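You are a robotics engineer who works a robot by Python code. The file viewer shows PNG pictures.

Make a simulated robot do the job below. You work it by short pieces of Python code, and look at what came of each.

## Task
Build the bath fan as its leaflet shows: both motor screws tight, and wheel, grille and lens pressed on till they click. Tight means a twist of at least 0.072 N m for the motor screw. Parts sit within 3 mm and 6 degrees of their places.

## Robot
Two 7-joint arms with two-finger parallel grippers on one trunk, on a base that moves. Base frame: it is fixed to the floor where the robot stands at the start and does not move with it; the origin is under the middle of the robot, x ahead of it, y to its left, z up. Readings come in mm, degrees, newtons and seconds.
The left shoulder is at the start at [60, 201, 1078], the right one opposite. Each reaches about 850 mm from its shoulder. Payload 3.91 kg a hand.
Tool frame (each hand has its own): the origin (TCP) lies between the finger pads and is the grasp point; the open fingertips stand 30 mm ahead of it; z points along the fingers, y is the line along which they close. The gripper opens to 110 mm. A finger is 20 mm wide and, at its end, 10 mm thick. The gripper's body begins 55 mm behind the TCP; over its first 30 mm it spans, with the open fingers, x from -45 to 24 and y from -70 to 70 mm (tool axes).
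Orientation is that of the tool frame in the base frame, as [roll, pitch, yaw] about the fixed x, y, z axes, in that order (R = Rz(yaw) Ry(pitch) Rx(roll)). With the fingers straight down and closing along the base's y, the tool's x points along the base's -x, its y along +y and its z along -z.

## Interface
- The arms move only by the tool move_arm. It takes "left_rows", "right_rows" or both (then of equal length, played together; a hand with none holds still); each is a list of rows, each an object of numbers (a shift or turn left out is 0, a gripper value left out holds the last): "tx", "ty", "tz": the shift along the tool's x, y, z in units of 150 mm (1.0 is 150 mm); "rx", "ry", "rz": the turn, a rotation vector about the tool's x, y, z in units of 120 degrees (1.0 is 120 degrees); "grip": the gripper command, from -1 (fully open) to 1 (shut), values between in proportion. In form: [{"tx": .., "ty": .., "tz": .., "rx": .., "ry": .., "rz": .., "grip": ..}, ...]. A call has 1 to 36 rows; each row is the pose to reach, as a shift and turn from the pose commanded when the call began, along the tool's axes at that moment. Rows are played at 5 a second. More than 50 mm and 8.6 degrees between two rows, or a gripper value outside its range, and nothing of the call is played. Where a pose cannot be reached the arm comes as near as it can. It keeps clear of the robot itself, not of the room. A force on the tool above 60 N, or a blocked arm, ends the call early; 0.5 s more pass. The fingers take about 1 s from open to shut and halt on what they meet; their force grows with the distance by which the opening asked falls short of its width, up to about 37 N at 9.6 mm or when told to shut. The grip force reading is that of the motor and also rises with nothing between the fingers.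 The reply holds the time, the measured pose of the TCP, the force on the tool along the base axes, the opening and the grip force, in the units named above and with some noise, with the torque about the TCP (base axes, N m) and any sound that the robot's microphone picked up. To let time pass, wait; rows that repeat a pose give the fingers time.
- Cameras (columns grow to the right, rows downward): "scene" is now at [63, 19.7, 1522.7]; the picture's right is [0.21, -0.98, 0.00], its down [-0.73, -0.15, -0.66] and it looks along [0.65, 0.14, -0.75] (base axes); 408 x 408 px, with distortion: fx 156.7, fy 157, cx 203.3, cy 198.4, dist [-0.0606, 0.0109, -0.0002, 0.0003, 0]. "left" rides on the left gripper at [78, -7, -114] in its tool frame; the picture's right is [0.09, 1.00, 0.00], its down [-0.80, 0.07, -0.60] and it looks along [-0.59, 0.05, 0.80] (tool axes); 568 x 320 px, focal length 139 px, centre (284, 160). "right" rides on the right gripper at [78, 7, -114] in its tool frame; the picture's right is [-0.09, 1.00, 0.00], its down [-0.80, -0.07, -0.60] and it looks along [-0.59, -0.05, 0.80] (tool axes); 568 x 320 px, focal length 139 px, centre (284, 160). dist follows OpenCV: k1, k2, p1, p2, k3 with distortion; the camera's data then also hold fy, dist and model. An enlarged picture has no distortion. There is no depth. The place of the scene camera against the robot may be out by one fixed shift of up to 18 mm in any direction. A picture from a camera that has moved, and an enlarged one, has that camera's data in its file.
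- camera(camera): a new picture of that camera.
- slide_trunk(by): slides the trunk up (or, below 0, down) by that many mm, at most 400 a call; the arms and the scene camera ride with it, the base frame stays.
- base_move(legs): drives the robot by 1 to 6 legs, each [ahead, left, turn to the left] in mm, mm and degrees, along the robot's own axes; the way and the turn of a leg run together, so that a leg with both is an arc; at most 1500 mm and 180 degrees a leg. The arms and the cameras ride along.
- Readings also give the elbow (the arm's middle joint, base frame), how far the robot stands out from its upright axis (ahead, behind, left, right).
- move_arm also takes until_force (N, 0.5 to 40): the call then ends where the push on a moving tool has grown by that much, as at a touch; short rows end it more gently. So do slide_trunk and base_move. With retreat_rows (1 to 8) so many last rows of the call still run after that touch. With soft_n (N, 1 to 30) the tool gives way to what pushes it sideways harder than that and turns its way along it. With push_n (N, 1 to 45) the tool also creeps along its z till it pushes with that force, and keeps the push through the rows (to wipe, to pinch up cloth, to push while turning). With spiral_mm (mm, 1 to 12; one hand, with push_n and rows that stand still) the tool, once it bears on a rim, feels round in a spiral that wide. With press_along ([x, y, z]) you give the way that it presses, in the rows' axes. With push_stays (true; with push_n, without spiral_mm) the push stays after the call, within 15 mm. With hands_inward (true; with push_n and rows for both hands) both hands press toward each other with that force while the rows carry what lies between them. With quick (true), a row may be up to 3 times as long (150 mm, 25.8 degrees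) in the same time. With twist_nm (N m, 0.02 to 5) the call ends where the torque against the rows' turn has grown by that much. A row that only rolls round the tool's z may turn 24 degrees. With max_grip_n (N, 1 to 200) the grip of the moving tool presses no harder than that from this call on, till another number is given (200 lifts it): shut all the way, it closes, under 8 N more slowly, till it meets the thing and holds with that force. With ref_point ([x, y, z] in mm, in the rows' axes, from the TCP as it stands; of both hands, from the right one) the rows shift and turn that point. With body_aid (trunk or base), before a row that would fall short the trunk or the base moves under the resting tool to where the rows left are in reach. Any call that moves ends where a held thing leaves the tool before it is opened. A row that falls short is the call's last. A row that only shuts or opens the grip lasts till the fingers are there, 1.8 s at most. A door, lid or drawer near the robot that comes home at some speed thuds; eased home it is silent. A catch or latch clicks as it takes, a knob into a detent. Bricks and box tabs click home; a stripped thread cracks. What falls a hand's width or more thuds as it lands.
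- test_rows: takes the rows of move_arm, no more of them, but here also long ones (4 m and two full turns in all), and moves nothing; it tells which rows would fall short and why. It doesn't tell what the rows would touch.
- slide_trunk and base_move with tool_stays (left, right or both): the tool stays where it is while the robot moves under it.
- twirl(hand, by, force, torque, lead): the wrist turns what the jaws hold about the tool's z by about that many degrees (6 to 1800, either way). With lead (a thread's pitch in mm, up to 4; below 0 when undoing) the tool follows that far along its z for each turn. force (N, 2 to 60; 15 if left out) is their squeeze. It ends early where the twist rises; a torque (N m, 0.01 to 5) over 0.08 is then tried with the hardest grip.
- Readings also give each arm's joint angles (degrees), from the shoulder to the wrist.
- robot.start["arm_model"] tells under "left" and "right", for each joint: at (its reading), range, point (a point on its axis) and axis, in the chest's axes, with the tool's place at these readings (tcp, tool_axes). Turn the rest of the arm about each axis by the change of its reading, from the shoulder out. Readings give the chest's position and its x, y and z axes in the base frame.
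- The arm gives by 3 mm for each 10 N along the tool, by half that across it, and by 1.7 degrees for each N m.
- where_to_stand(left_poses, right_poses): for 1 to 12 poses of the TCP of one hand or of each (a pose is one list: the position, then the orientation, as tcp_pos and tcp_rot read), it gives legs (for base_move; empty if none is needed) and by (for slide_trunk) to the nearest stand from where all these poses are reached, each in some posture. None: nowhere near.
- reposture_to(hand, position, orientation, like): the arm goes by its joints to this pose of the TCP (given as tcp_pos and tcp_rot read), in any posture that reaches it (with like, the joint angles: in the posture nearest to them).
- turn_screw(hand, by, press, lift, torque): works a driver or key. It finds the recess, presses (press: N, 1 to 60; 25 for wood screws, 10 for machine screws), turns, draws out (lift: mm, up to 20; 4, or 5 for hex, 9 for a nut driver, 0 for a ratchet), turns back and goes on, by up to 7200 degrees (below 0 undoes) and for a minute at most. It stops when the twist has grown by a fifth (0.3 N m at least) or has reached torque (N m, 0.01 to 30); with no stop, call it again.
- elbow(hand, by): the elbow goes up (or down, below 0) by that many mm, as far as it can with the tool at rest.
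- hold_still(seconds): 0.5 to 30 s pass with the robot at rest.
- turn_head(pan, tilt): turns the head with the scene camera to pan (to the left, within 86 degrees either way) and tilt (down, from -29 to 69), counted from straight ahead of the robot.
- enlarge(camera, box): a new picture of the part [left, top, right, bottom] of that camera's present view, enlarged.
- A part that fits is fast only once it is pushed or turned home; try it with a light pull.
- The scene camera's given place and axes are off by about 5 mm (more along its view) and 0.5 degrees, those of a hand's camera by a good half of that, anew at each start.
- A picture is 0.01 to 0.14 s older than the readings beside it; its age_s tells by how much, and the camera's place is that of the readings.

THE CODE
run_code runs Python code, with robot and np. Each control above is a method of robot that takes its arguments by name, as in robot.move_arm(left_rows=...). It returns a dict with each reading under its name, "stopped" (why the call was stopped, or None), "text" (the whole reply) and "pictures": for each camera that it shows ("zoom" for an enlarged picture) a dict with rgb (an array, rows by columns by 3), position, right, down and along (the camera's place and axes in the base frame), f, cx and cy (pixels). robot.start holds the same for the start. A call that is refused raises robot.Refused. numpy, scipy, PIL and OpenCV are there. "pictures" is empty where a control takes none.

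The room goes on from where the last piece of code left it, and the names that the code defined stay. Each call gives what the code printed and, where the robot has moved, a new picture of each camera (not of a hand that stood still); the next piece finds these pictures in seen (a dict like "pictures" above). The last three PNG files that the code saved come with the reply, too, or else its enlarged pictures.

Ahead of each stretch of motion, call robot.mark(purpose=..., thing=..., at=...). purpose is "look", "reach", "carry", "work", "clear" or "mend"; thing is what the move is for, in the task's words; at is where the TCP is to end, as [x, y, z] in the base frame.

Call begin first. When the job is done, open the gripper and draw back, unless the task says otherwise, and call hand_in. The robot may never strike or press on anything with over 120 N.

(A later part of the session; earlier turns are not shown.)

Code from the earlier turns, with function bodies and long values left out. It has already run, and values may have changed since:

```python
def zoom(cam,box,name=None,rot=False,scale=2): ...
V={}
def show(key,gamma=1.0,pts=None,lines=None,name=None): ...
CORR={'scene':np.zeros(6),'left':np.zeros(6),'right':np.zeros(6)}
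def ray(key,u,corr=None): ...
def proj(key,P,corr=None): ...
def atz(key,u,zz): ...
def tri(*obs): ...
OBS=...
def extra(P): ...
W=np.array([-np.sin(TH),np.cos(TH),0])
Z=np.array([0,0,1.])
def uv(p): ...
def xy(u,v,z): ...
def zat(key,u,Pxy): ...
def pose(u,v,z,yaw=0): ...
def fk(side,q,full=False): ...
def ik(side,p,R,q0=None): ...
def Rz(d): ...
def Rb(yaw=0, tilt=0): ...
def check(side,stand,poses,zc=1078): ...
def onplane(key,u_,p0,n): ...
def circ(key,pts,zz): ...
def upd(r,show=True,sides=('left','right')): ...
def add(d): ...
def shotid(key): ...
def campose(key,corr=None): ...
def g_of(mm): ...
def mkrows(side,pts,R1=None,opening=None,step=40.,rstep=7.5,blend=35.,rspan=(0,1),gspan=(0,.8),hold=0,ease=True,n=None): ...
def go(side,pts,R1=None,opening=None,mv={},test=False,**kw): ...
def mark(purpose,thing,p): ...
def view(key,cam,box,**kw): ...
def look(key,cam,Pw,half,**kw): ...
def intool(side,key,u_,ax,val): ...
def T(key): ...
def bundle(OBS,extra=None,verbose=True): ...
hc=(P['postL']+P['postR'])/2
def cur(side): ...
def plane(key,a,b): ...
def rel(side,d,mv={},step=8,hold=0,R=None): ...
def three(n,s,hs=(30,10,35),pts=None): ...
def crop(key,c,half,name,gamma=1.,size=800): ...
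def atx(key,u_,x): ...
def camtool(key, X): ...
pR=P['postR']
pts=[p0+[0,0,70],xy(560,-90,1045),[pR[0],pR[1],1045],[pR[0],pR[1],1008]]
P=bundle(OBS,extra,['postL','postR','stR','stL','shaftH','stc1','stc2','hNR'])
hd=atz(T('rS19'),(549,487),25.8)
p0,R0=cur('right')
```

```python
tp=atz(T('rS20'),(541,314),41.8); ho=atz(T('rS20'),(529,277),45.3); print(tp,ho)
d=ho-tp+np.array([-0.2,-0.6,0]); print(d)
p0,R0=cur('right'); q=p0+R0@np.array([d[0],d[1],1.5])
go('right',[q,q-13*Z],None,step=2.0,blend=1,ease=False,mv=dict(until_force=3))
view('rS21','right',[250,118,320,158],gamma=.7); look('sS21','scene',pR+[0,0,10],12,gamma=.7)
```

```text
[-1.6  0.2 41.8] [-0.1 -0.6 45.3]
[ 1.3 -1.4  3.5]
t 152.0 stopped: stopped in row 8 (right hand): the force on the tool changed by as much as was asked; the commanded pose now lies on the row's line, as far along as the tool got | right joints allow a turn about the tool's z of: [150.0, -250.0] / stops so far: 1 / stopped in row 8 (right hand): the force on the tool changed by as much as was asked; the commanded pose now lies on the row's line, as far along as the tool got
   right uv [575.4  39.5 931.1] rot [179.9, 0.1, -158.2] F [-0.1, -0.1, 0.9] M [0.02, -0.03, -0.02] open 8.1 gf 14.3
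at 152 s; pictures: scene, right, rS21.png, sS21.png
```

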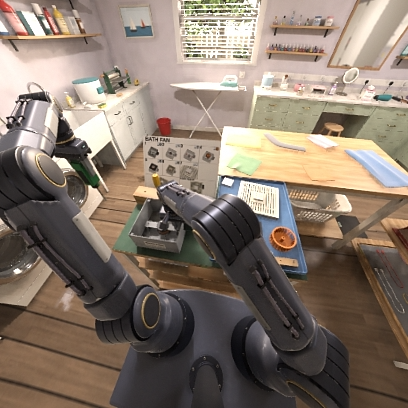

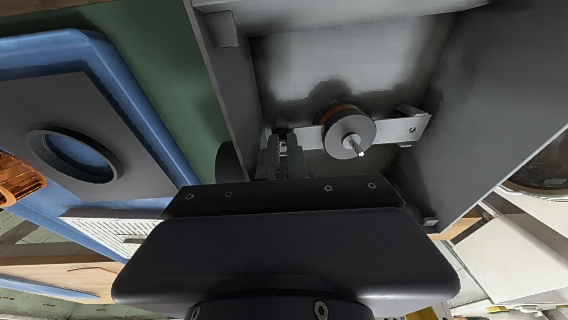

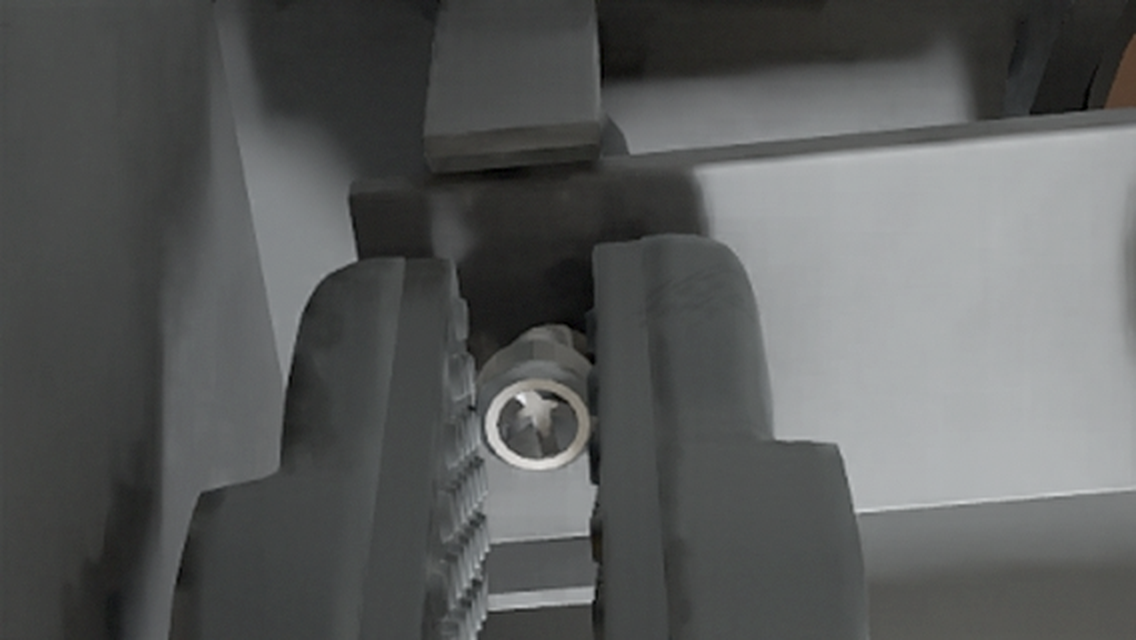

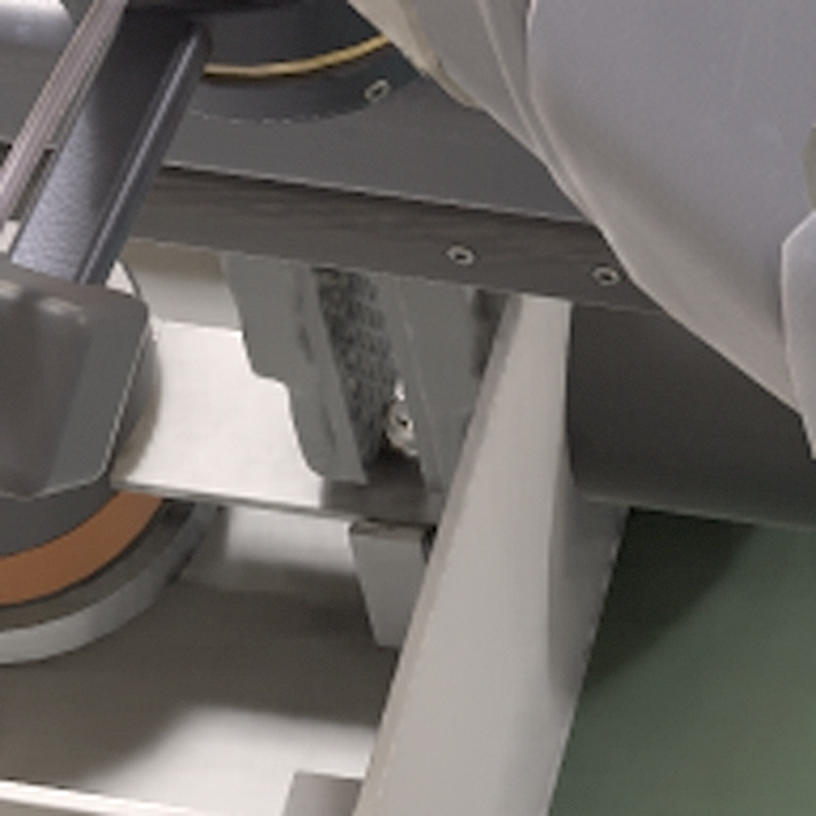

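```python
p0,R0=cur('right'); SET1=(p0,R0)
mark('clear','first motor screw',[p0[0],p0[1],1030])
upd(robot.move_arm(right_rows=[{'grip':g_of(14)}]),sides=('right',))
view('rS22','right',[250,118,320,158],gamma=.7)
s2=P['scr2']; p0,R0=cur('right')
mark('reach','second motor screw',[s2[0],s2[1],915])
go('right',[[p0[0],p0[1],1045],xy(560,-90,1045),[s2[0],s2[1],1000],[s2[0],s2[1],940]],Rb(0),24,gspan=(.25,1))
view('rS23','right',[225,95,335,160]); look('sS23','scene',pR+[0,0,10],12,gamma=.8)
```

```text
t 152.8 stopped: None | right joints allow a turn about the tool's z of: [150.0, -250.0] / stops so far: 1
   right uv [575.7  39.4 931.3] rot [-180.0, 0.1, -158.2] F [0.3, 0.1, -0.4] M [0.01, 0.01, -0.03] open 14.0 gf 0.0
t 157.2 stopped: None | right joints allow a turn about the tool's z of: [250.0, -180.0] / stops so far: 1
   right uv [ 502.2 -459.9  936.9] rot [179.7, -0.1, -158.0] F [0.8, 0.0, -0.5] M [0.01, -0.01, -0.05] open 24.3 gf 0.0
at 157 s; pictures: scene, right, rS22.png, rS23.png, sS23.png
```

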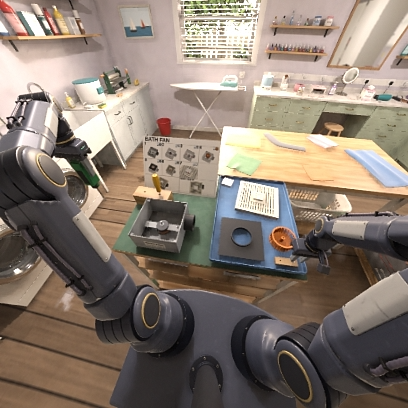

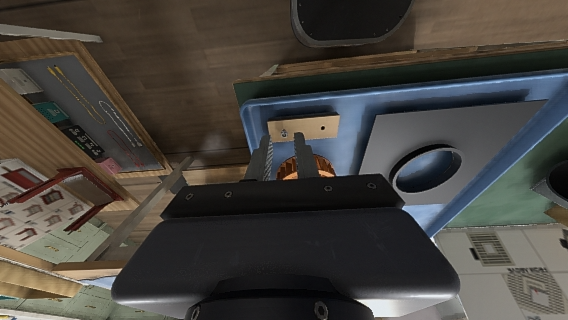

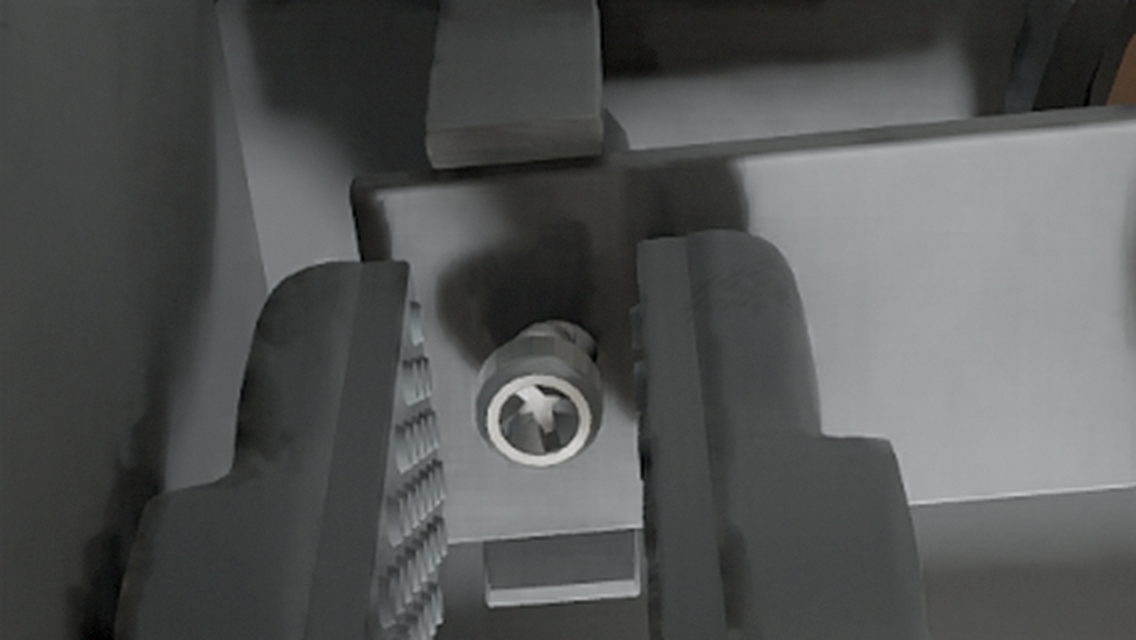

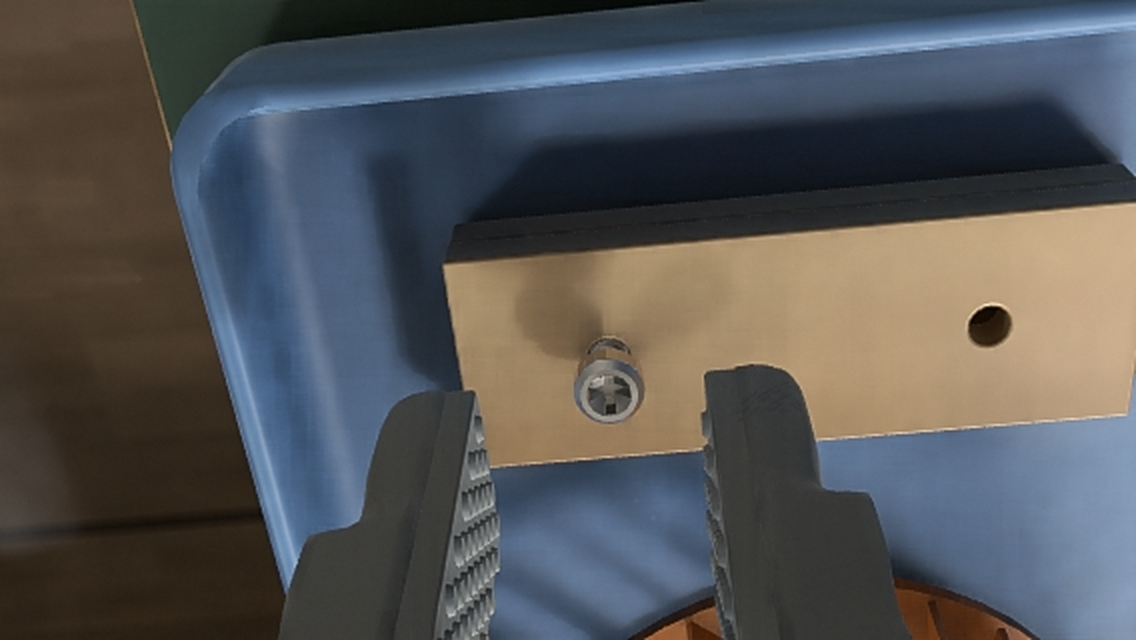

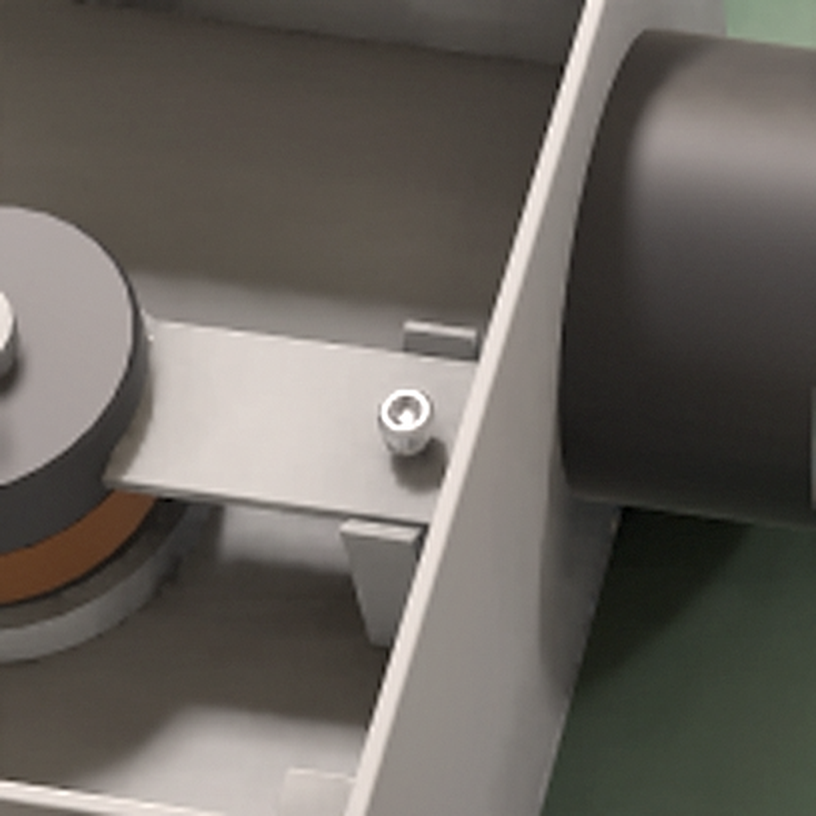

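```python
def locate(key,obs):
    # camera translation from known points (orientation from the readings); returns function world->tool
    p,R=campose(key); A=np.zeros((3,3)); b=np.zeros(3)
    for X,u_ in obs:
        d=ray(key,u_)[1]; M=np.eye(3)-np.outer(d,d); A+=M; b+=M@X
    c=np.linalg.solve(A,b); print('cam shift',uv(c-p))
    CORR[V[key]['shot']]=CORR.get(V[key]['shot'],np.zeros(6))+np.r_[V[key]['R'].T@(c-p),0,0,0]
p0,R0=cur('right'); print(uv(p0))
locate('rS23',[(P['sbNR'],(443,265)),(P['sbFL'],(1128,414)),(P['scr2'],(609,395)),(xy(502.6,-407.3,878.6),(990,325))])
h=camtool('rS23',s2); h2=atz(T('rS23'),(609,395),p0[2]-s2[2]); print(h,h2)
h=(h+h2)/2
rel('right',R0@(h-np.array([-0.5,0,25.3])),step=10)
upd(robot.move_arm(right_rows=[{'grip':1}],max_grip_n=16),sides=('right',))
PICKR2=cur('right'); print(uv(PICKR2[0]))
view('rS24','right',[245,115,325,165],gamma=.7)
```

```text
[ 502.8 -459.   936.4]
cam shift [-0.5 -0.7 -0.7]
[ 0.   1.4 45.2] [-0.6  1.3 46.5]
t 158.9 stopped: None | right joints allow a turn about the tool's z of: [250.0, -190.0] / stops so far: 1
   right uv [ 502.2 -456.2  917.7] rot [179.7, 0.0, -158.0] F [-0.4, -0.9, -0.2] M [0.03, 0.0, 0.02] open 24.3 gf 0.0
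t 160.6 stopped: None | right joints allow a turn about the tool's z of: [250.0, -190.0] / stops so far: 1
   right uv [ 502.6 -455.9  918. ] rot [-180.0, -0.3, -158.1] F [0.4, -0.9, 0.1] M [-0.05, -0.03, -0.02] open 8.0 gf 21.5
[ 502.1 -455.9  917.1]
at 161 s; pictures: scene, right, rS24.png
```

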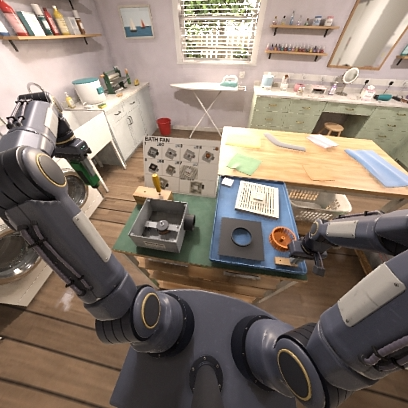

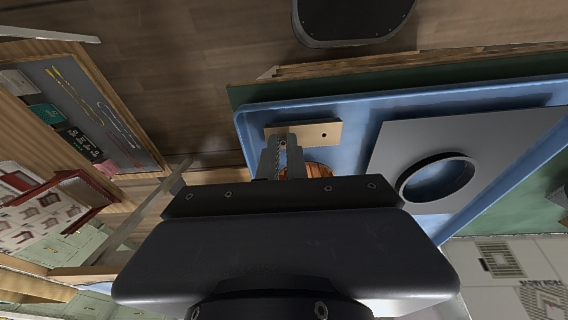

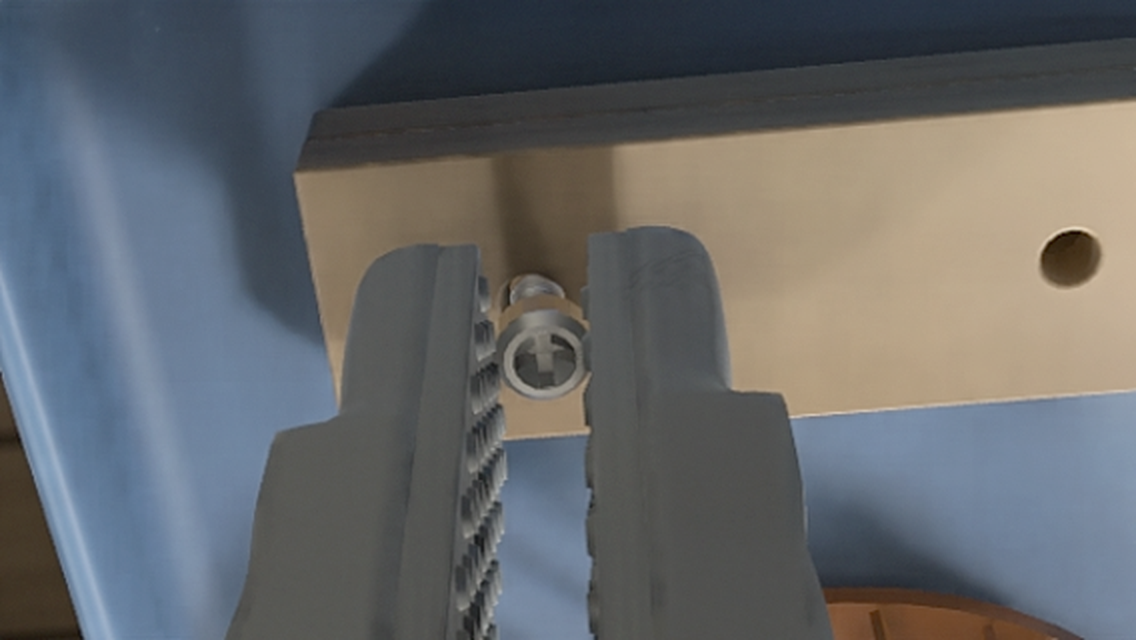

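```python
locate('rS24',[(P['sbNR'],(294,173)),(xy(502.6,-407.3,878.6),(1071,257))])
print(camtool('rS24',s2)); zz=camtool('rS24',s2)[2]; print(atz(T('rS24'),(543.5,362),zz))
```

```text
cam shift [ 0.9 -0.2 -0.2]
[-0.4 -1.2 26.1]
[-0.6  0.1 26.1]
at 161 s; pictures: none, as the robot has not moved
```

```python
p0,R0=cur('right'); pL=P['postL']
mark('carry','second motor screw',[pL[0],pL[1],932])
go('right',[p0+[0,0,70]-1.0*W,xy(560,-110,1035),xy(590,84,1030)],Rb(-2.8))
r=upd(robot.base_move(legs=[[-4,80,2.8]]))
print(uv(np.array([*r['robot x, y, heading'][:2],0])),r['robot x, y, heading'])
view('rS25','right',[190,0,390,160],gamma=.8); look('sS25','scene',hc+[0,0,30],36); view('rS25b','right',[240,95,330,160],gamma=.8)
```

```text
t 165.2 stopped: None | right joints allow a turn about the tool's z of: [130.0, -240.0] / stops so far: 1
   right uv [ 588.7   84.5 1033.7] rot [-179.9, 0.2, -160.6] F [0.5, 0.3, -0.4] M [-0.01, 0.0, -0.01] open 8.0 gf 21.7
t 166.9 stopped: None | stops so far: 1
   left uv [ 571.2  469.3 1181.4] rot [180.0, -0.2, -155.0] F [-0.5, -0.7, -4.0] M [0.0, 0.0, 0.02] open 41.9 gf 34.2
   right uv [ 575.8  185.6 1033.5] rot [-179.9, 0.2, -157.9] F [0.7, 0.0, 0.8] M [0.0, 0.01, 0.02] open 8.0 gf 21.8
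[161.  -77.1   0. ] [178.2, -11.2, 21.9]
at 167 s; pictures: scene, right, left, rS25.png, sS25.png, rS25b.png
```

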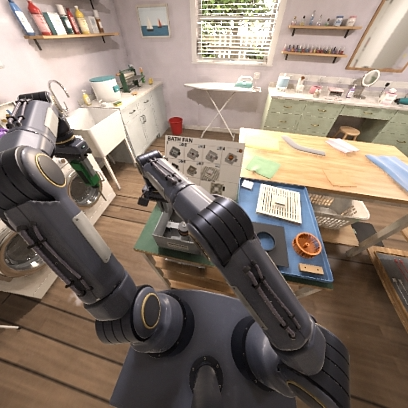

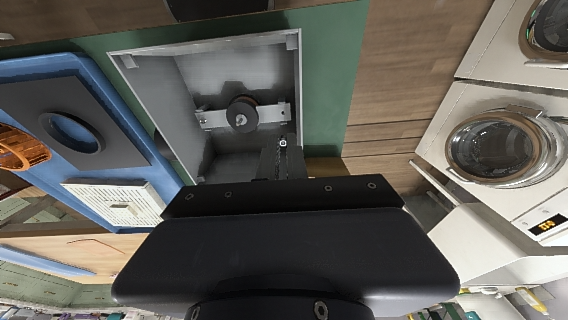

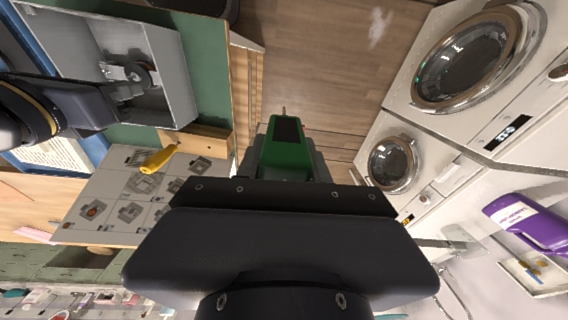

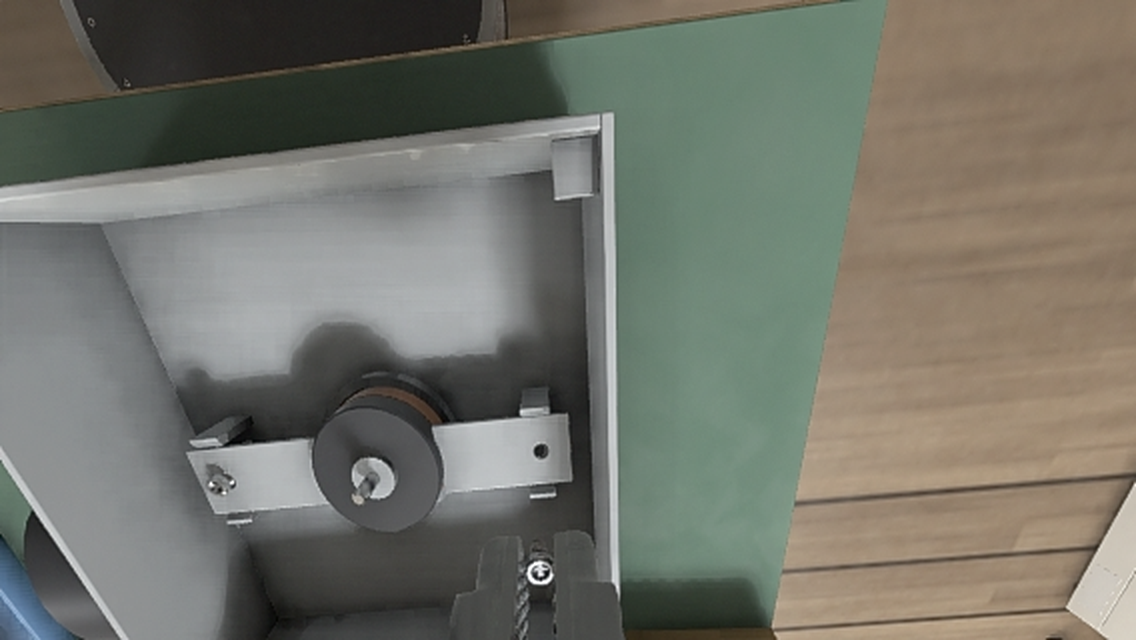

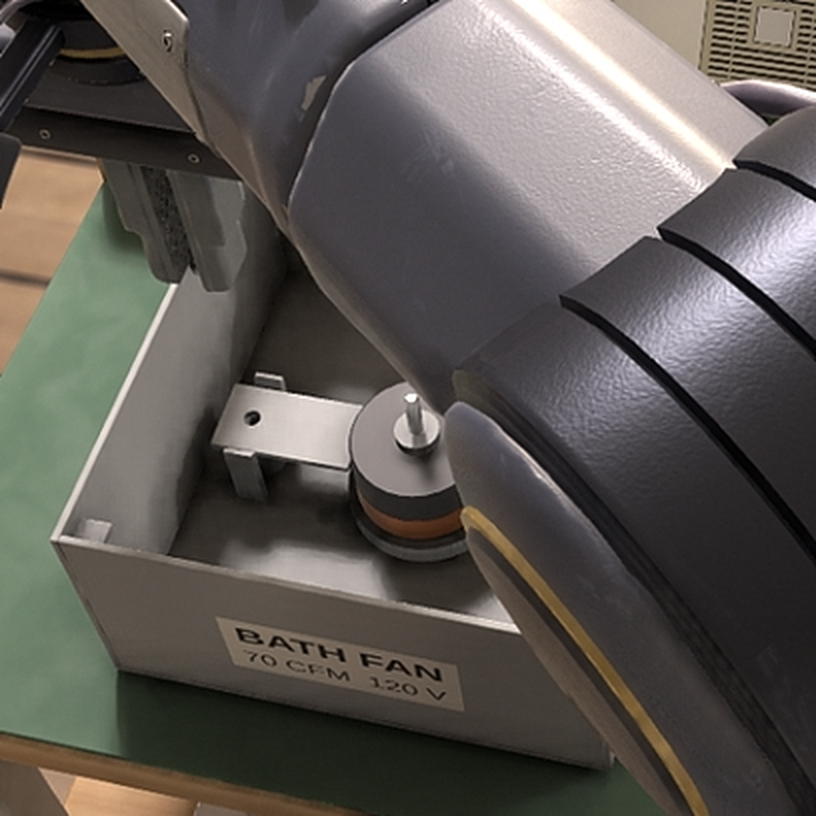

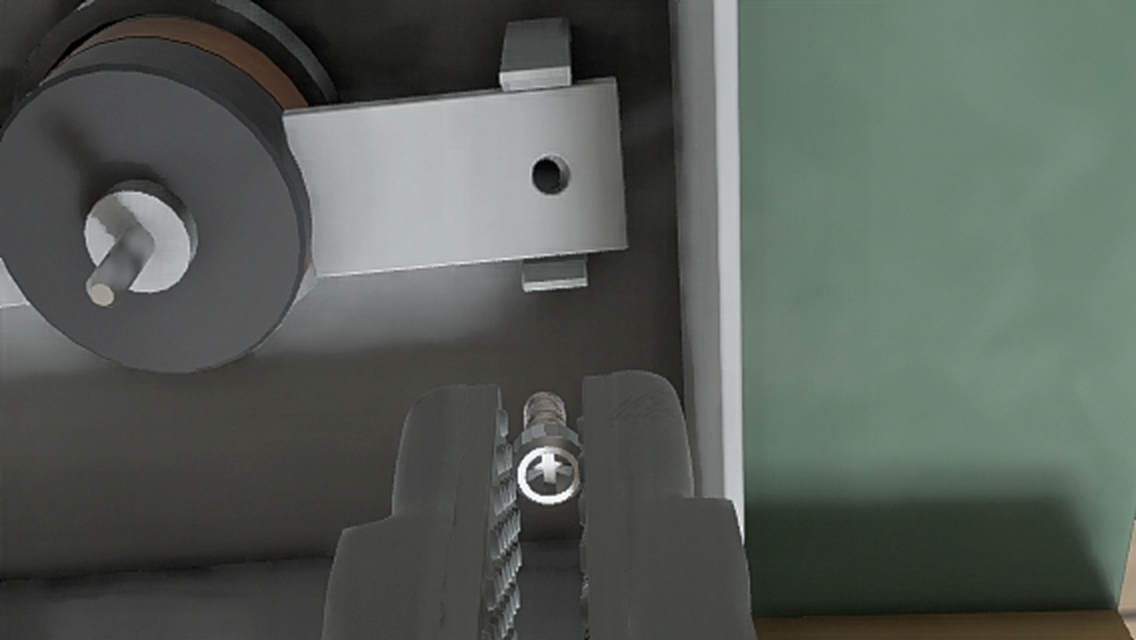

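```python
stL=xy(577.0,184.4,898.0)
locate('rS25b',[(stL,(551,175)),(P['shaftH'],(102,295))]) if False else None
add({'hNL':[('rS25',(613,113)),('sS25',(50,541))],'stL':[('rS25b',(551,175)),('sS25',(252,418))],'shaftH':[('rS25b',(102,295)),('sS25',(411,397))],'postL':[('rS25b',(546,171))],'bNL':[('sS25',(118,671))],'stc1':[('rS25',(186,452))],'stc2':[('rS25',(216,515))]})
def extra2(P): return extra(P)+[(P['stL'][2]-P['stR'][2])/0.2]
P=bundle(OBS,extra2,False)
for k in ['postL','postR','stR','stL','shaftH']: print(k,uv(P[k]),tri(*OBS[k])[1])
hd=atz(T('rS25b'),(548.5,475),26.6); tp=atz(T('rS25b'),(545,412),42.8); ho=camtool('rS25b',P['postL']); st_=camtool('rS25b',P['stL']); print(hd,tp,ho,st_)
p0,R0=cur('right'); print(uv(p0))
rel('right',R0@np.array([ho[0]-tp[0],ho[1]-tp[1]-0.5,st_[2]-tp[2]-7]),step=20)
view('rS26','right',[250,118,320,158],gamma=.7); view('rS26b','right',[190,60,330,160],gamma=.7); look('sS26','scene',pL+[0,0,10],12,gamma=.7)
```

```text
postL [577.  183.6 894.3] [0.1, 0.1, 0.5, 0.1, 0.2, 0.4, 0.2, 0.3]
postR [577.2  39.8 894.3] [0.1, 0.2, 0.1, 0.2, 0.3, 0.4]
stR [577.7  40.6 897.1] [0.1, 0.1, 0.1, 0.1]
stL [576.9 184.4 897. ] [0.2, 0.1, 0.1, 0.2]
shaftH [577.1 112.5 935.2] [0.2, 0.3, 0.6, 0.2, 0.3, 0.4]
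[-0.8 -0.  26.6] [-0.9 -0.6 42.8] [ -0.9  -1.3 138.1] [ -0.9  -0.6 135.4]
[ 575.8  185.6 1033. ]
t 168.6 stopped: None | right joints allow a turn about the tool's z of: [140.0, -240.0] / stops so far: 1
   right uv [574.8 184.  947.6] rot [-179.9, 0.1, -157.9] F [-0.9, 0.3, 0.1] M [0.04, 0.03, -0.07] open 8.0 gf 21.7
at 169 s; pictures: scene, right, rS26.png, rS26b.png, sS26.png
```

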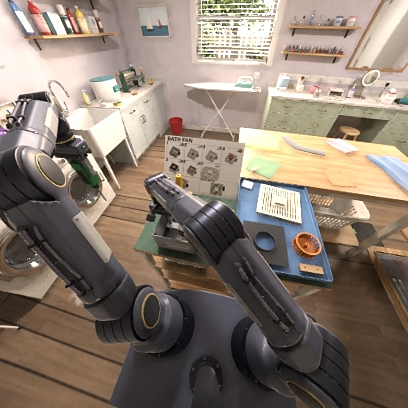

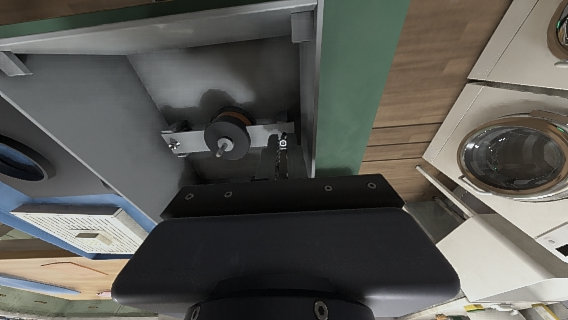

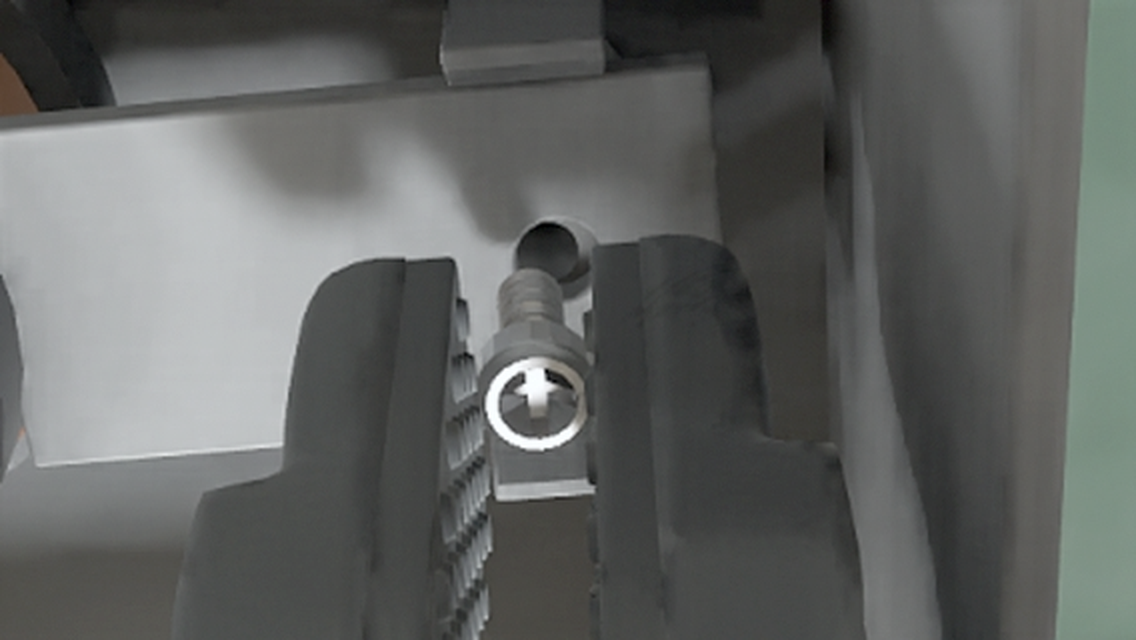

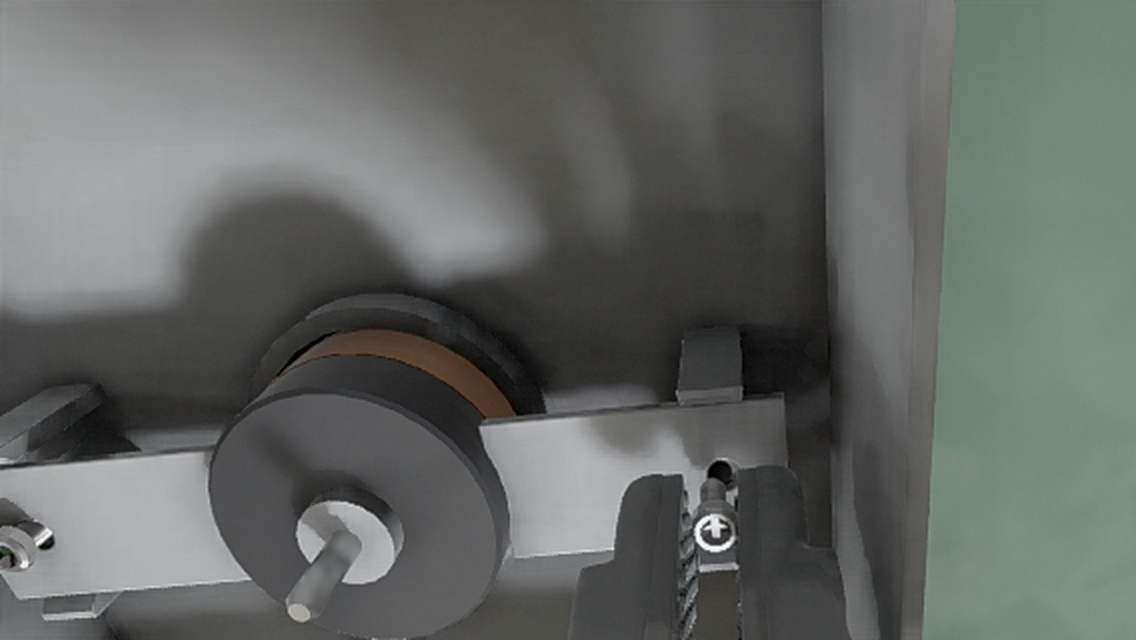

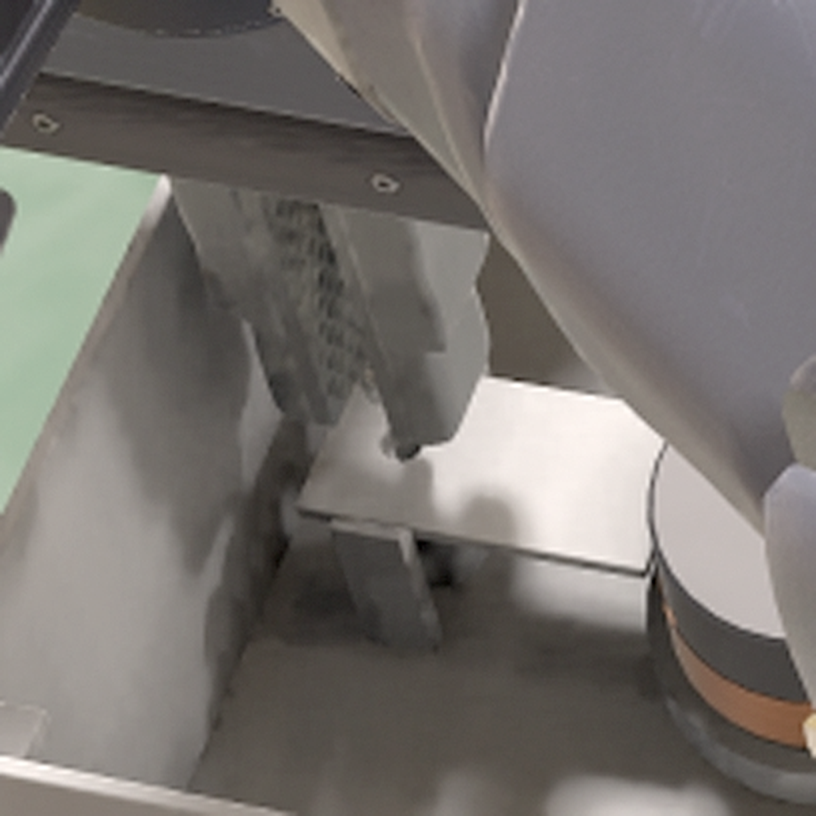

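```python
tp=atz(T('rS26'),(530,299),42.8); ho=atz(T('rS26'),(547.5,249),52.8); print(tp,ho,atz(T('rS26'),(556,258),50.1))
d=ho-tp; print(d)
p0,R0=cur('right'); q=p0+R0@np.array([d[0],d[1],4])
go('right',[q,q-14*Z],None,step=2.5,blend=1.5,ease=False,mv=dict(until_force=3))
view('rS27','right',[250,118,320,158],gamma=.7)
```

```text
[-0.7 -0.7 42.8] [-1.4  0.6 52.8] [-1.   1.3 50.1]
[-0.7  1.2 10. ]
t 170.7 stopped: stopped in row 8 (right hand): the force on the tool changed by as much as was asked; the commanded pose now lies on the row's line, as far along as the tool got | right joints allow a turn about the tool's z of: [140.0, -240.0] / stops so far: 1 / stopped in row 8 (right hand): the force on the tool changed by as much as was asked; the commanded pose now lies on the row's line, as far along as the tool got
   right uv [576.8 184.  933. ] rot [-179.7, 0.1, -158.0] F [0.6, -2.4, 0.6] M [-0.09, -0.03, 0.03] open 8.1 gf 21.9
at 171 s; pictures: scene, right, rS27.png
```

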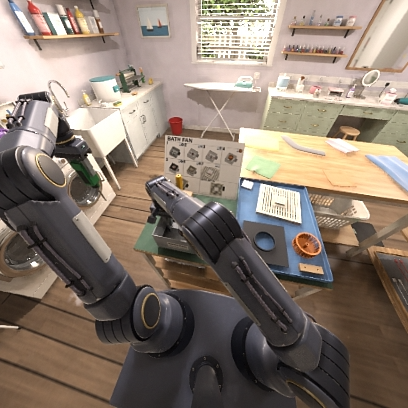

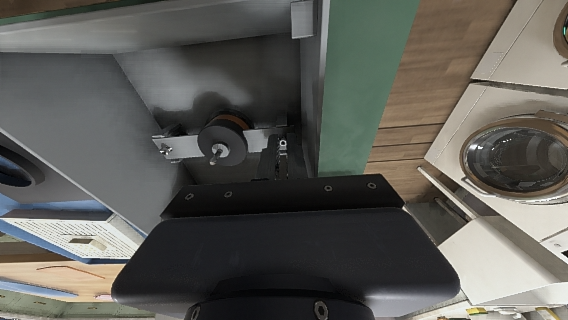

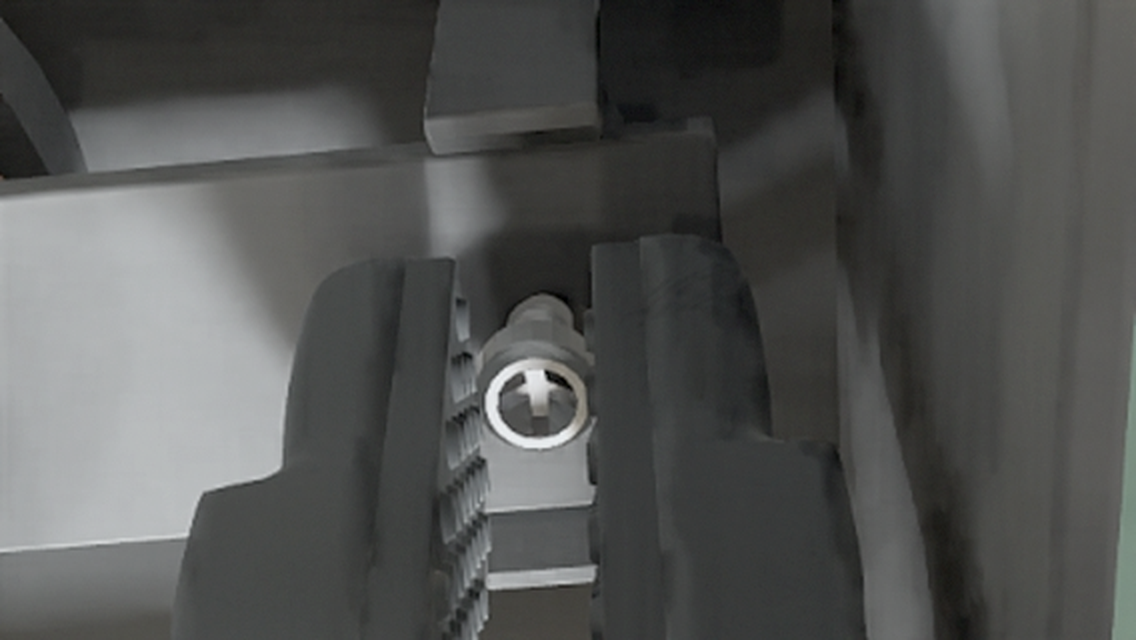

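```python
p0,R0=cur('right')
mark('clear','second motor screw',[p0[0],p0[1],1030])
upd(robot.move_arm(right_rows=[{'ty':-0.7/150,'grip':g_of(14)}]),sides=('right',))
view('rS28','right',[250,118,320,158],gamma=.7)
p0,R0=cur('right'); hub=P['hub']
Rr=mkrows('right',[[p0[0],p0[1],1045],xy(600,-350,1045),[hub[0],hub[1],975]],Rb(0),34,gspan=(.25,1))
TIP=np.array([-0.9,0.4,184.6]); Rl=Rb(0)
tl=np.array([pL[0],pL[1],918.])-Rl@TIP
Lr=mkrows('left',[[tl[0],tl[1],1182],tl],Rl,step=35,blend=25)
print(len(Lr),len(Rr)); Lr=[{'tx':0.} for _ in range(len(Rr)-len(Lr))]+Lr
tr=robot.test_rows(left_rows=Lr,right_rows=Rr)['text']; print(tr)
if tr.startswith('every row'):
    mark('reach','second motor screw with the driver',tl)
    upd(robot.move_arm(left_rows=Lr,right_rows=Rr))
    look('lS29','left',pL+[0,0,15],35,gamma=.8); look('sS29','scene',pL+[0,0,15],12,gamma=.8)
```

```text
t 171.5 stopped: None | right joints allow a turn about the tool's z of: [140.0, -240.0] / stops so far: 1
   right uv [576.  186.1 932.5] rot [-179.7, 0.1, -158.0] F [0.1, 0.0, 0.2] M [0.0, 0.0, 0.01] open 13.9 gf 0.1
13 21
every row is in reach
t 176.9 stopped: None | left joints allow a turn about the tool's z of: [180.0, -170.0] / right joints allow a turn about the tool's z of: [240.0, -170.0] / stops so far: 1
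   left uv [ 578.6  182.2 1104.3] rot [-179.6, -0.1, -157.8] F [0.1, 0.2, -2.6] M [-0.01, 0.04, 0.02] open 41.9 gf 34.4
   right uv [ 602.4 -431.4  972.4] rot [179.9, 0.1, -158.0] F [-1.3, -0.1, 1.4] M [0.01, 0.0, -0.02] open 34.1 gf 0.1
at 177 s; pictures: scene, right, left, rS28.png, lS29.png, sS29.png
```

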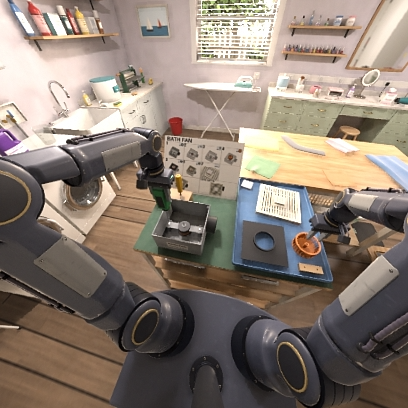

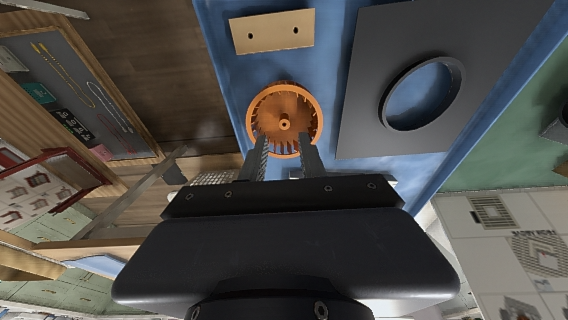

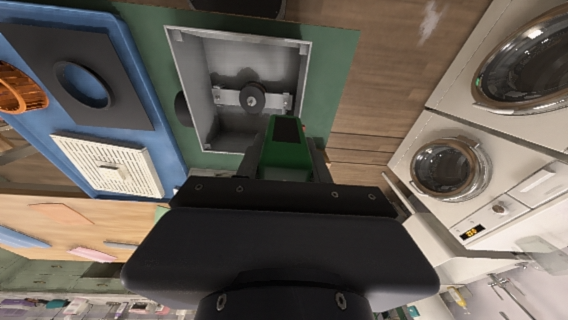

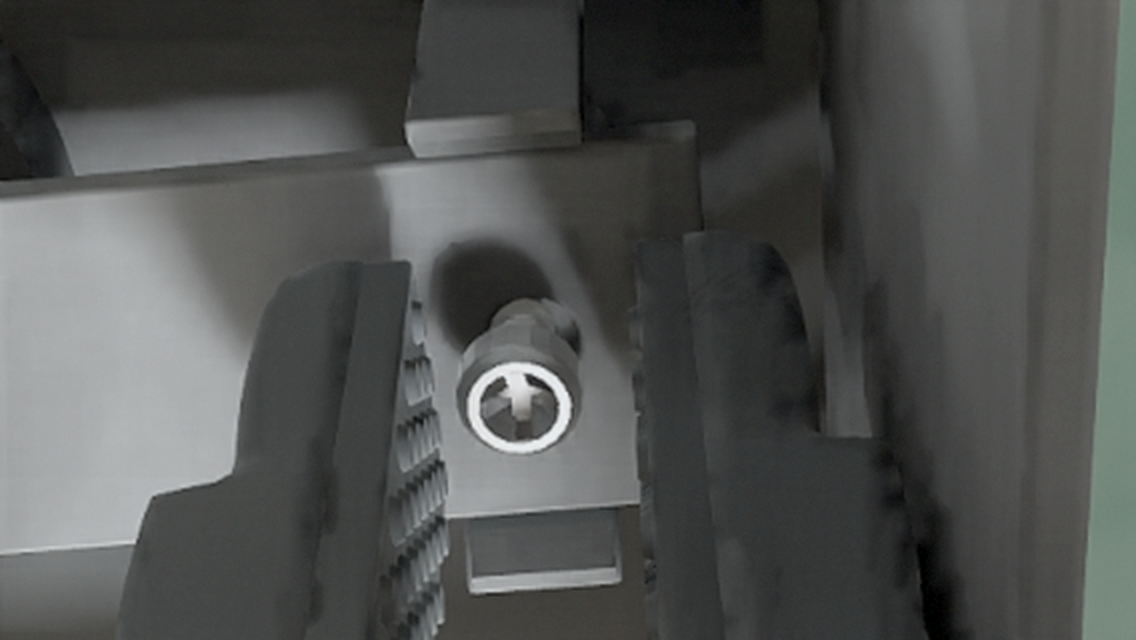

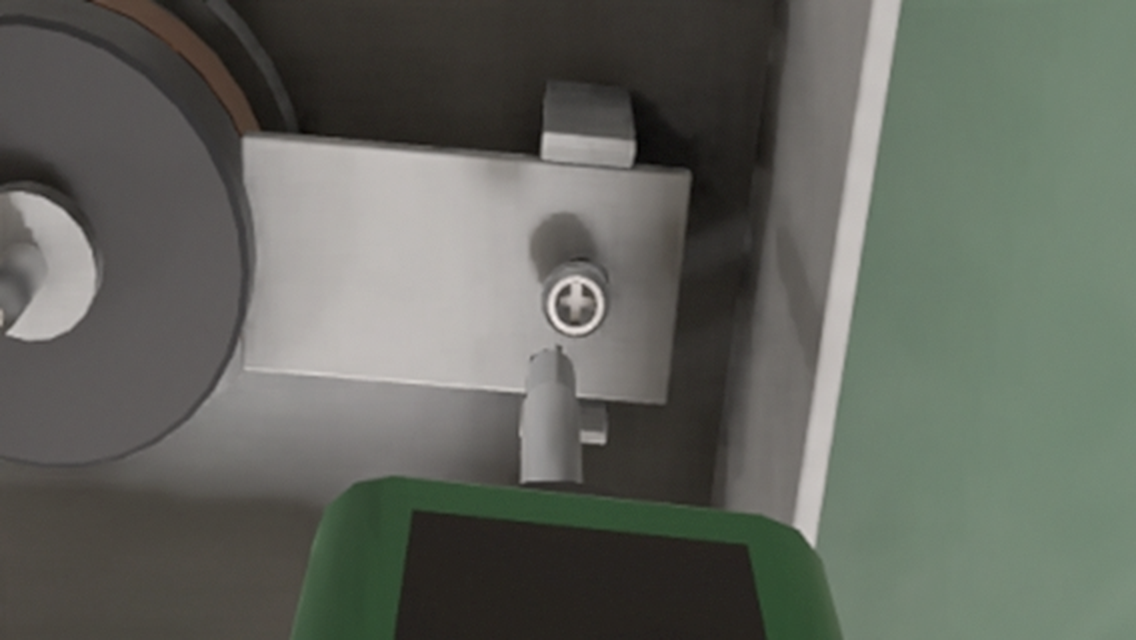

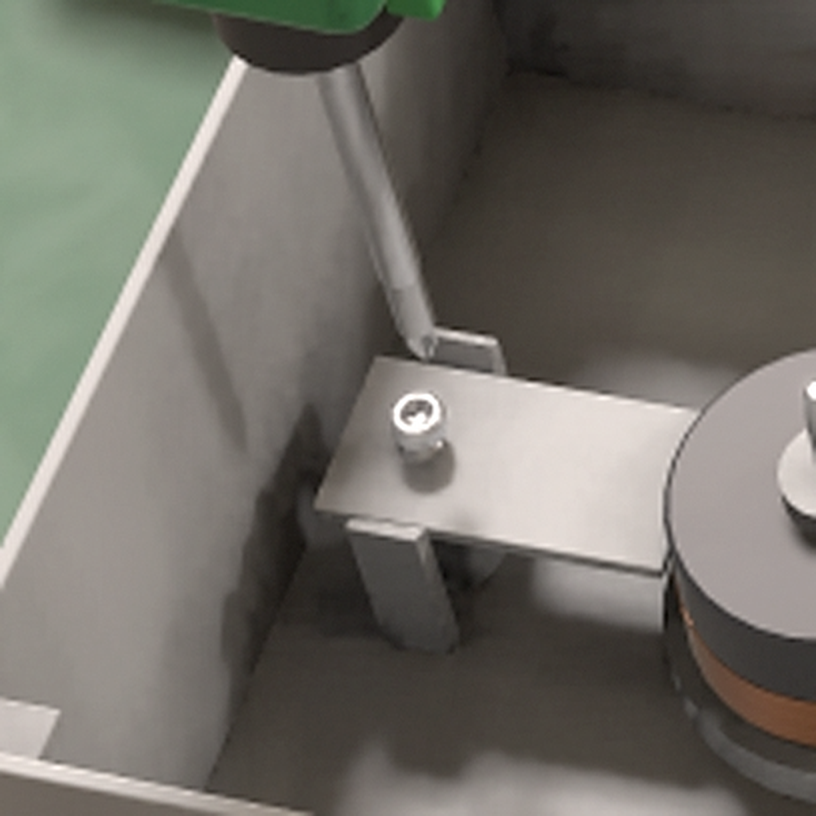

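```python
h=tri(('lS29',(576,303)),('sS29',(417,411))); t=tri(('lS29',(552,354)),('sS29',(430,359))); print(uv(h[0]),h[1],uv(t[0]),t[1],uv(h[0]-t[0]))
p0,R0=cur('left'); print(uv(p0+R0@TIP),atz(T('lS29'),(552,354),184.6))
hz=905.8; d2=atz('lS29',(576,303),hz)-atz('lS29',(552,354),(p0+R0@TIP)[2]); print(uv(d2))
d=((h[0]-t[0])+d2)/2+5*Z
go('left',[p0+R0@TIP+d-Rl@TIP],Rl,step=4)
look('lS30','left',pL+[0,0,15],35,gamma=.8); look('sS30','scene',pL+[0,0,15],12,gamma=.8)
```

```text
[577.4 185.  903.7] [1.0, 1.0] [581.4 182.2 914. ] [0.9, 0.9] [ -3.9   2.7 -10.3]
[578.9 182.  919.8] [ -1.4   0.3 184.6]
[ -3.    2.9 -14. ]
t 178.1 stopped: None | left joints allow a turn about the tool's z of: [180.0, -170.0] / stops so far: 1
   left uv [ 574.7  185.1 1096.8] rot [179.7, 0.2, -158.3] F [0.1, 0.5, -3.1] M [-0.01, 0.03, 0.01] open 41.9 gf 34.5
at 178 s; pictures: scene, left, lS30.png, sS30.png
```

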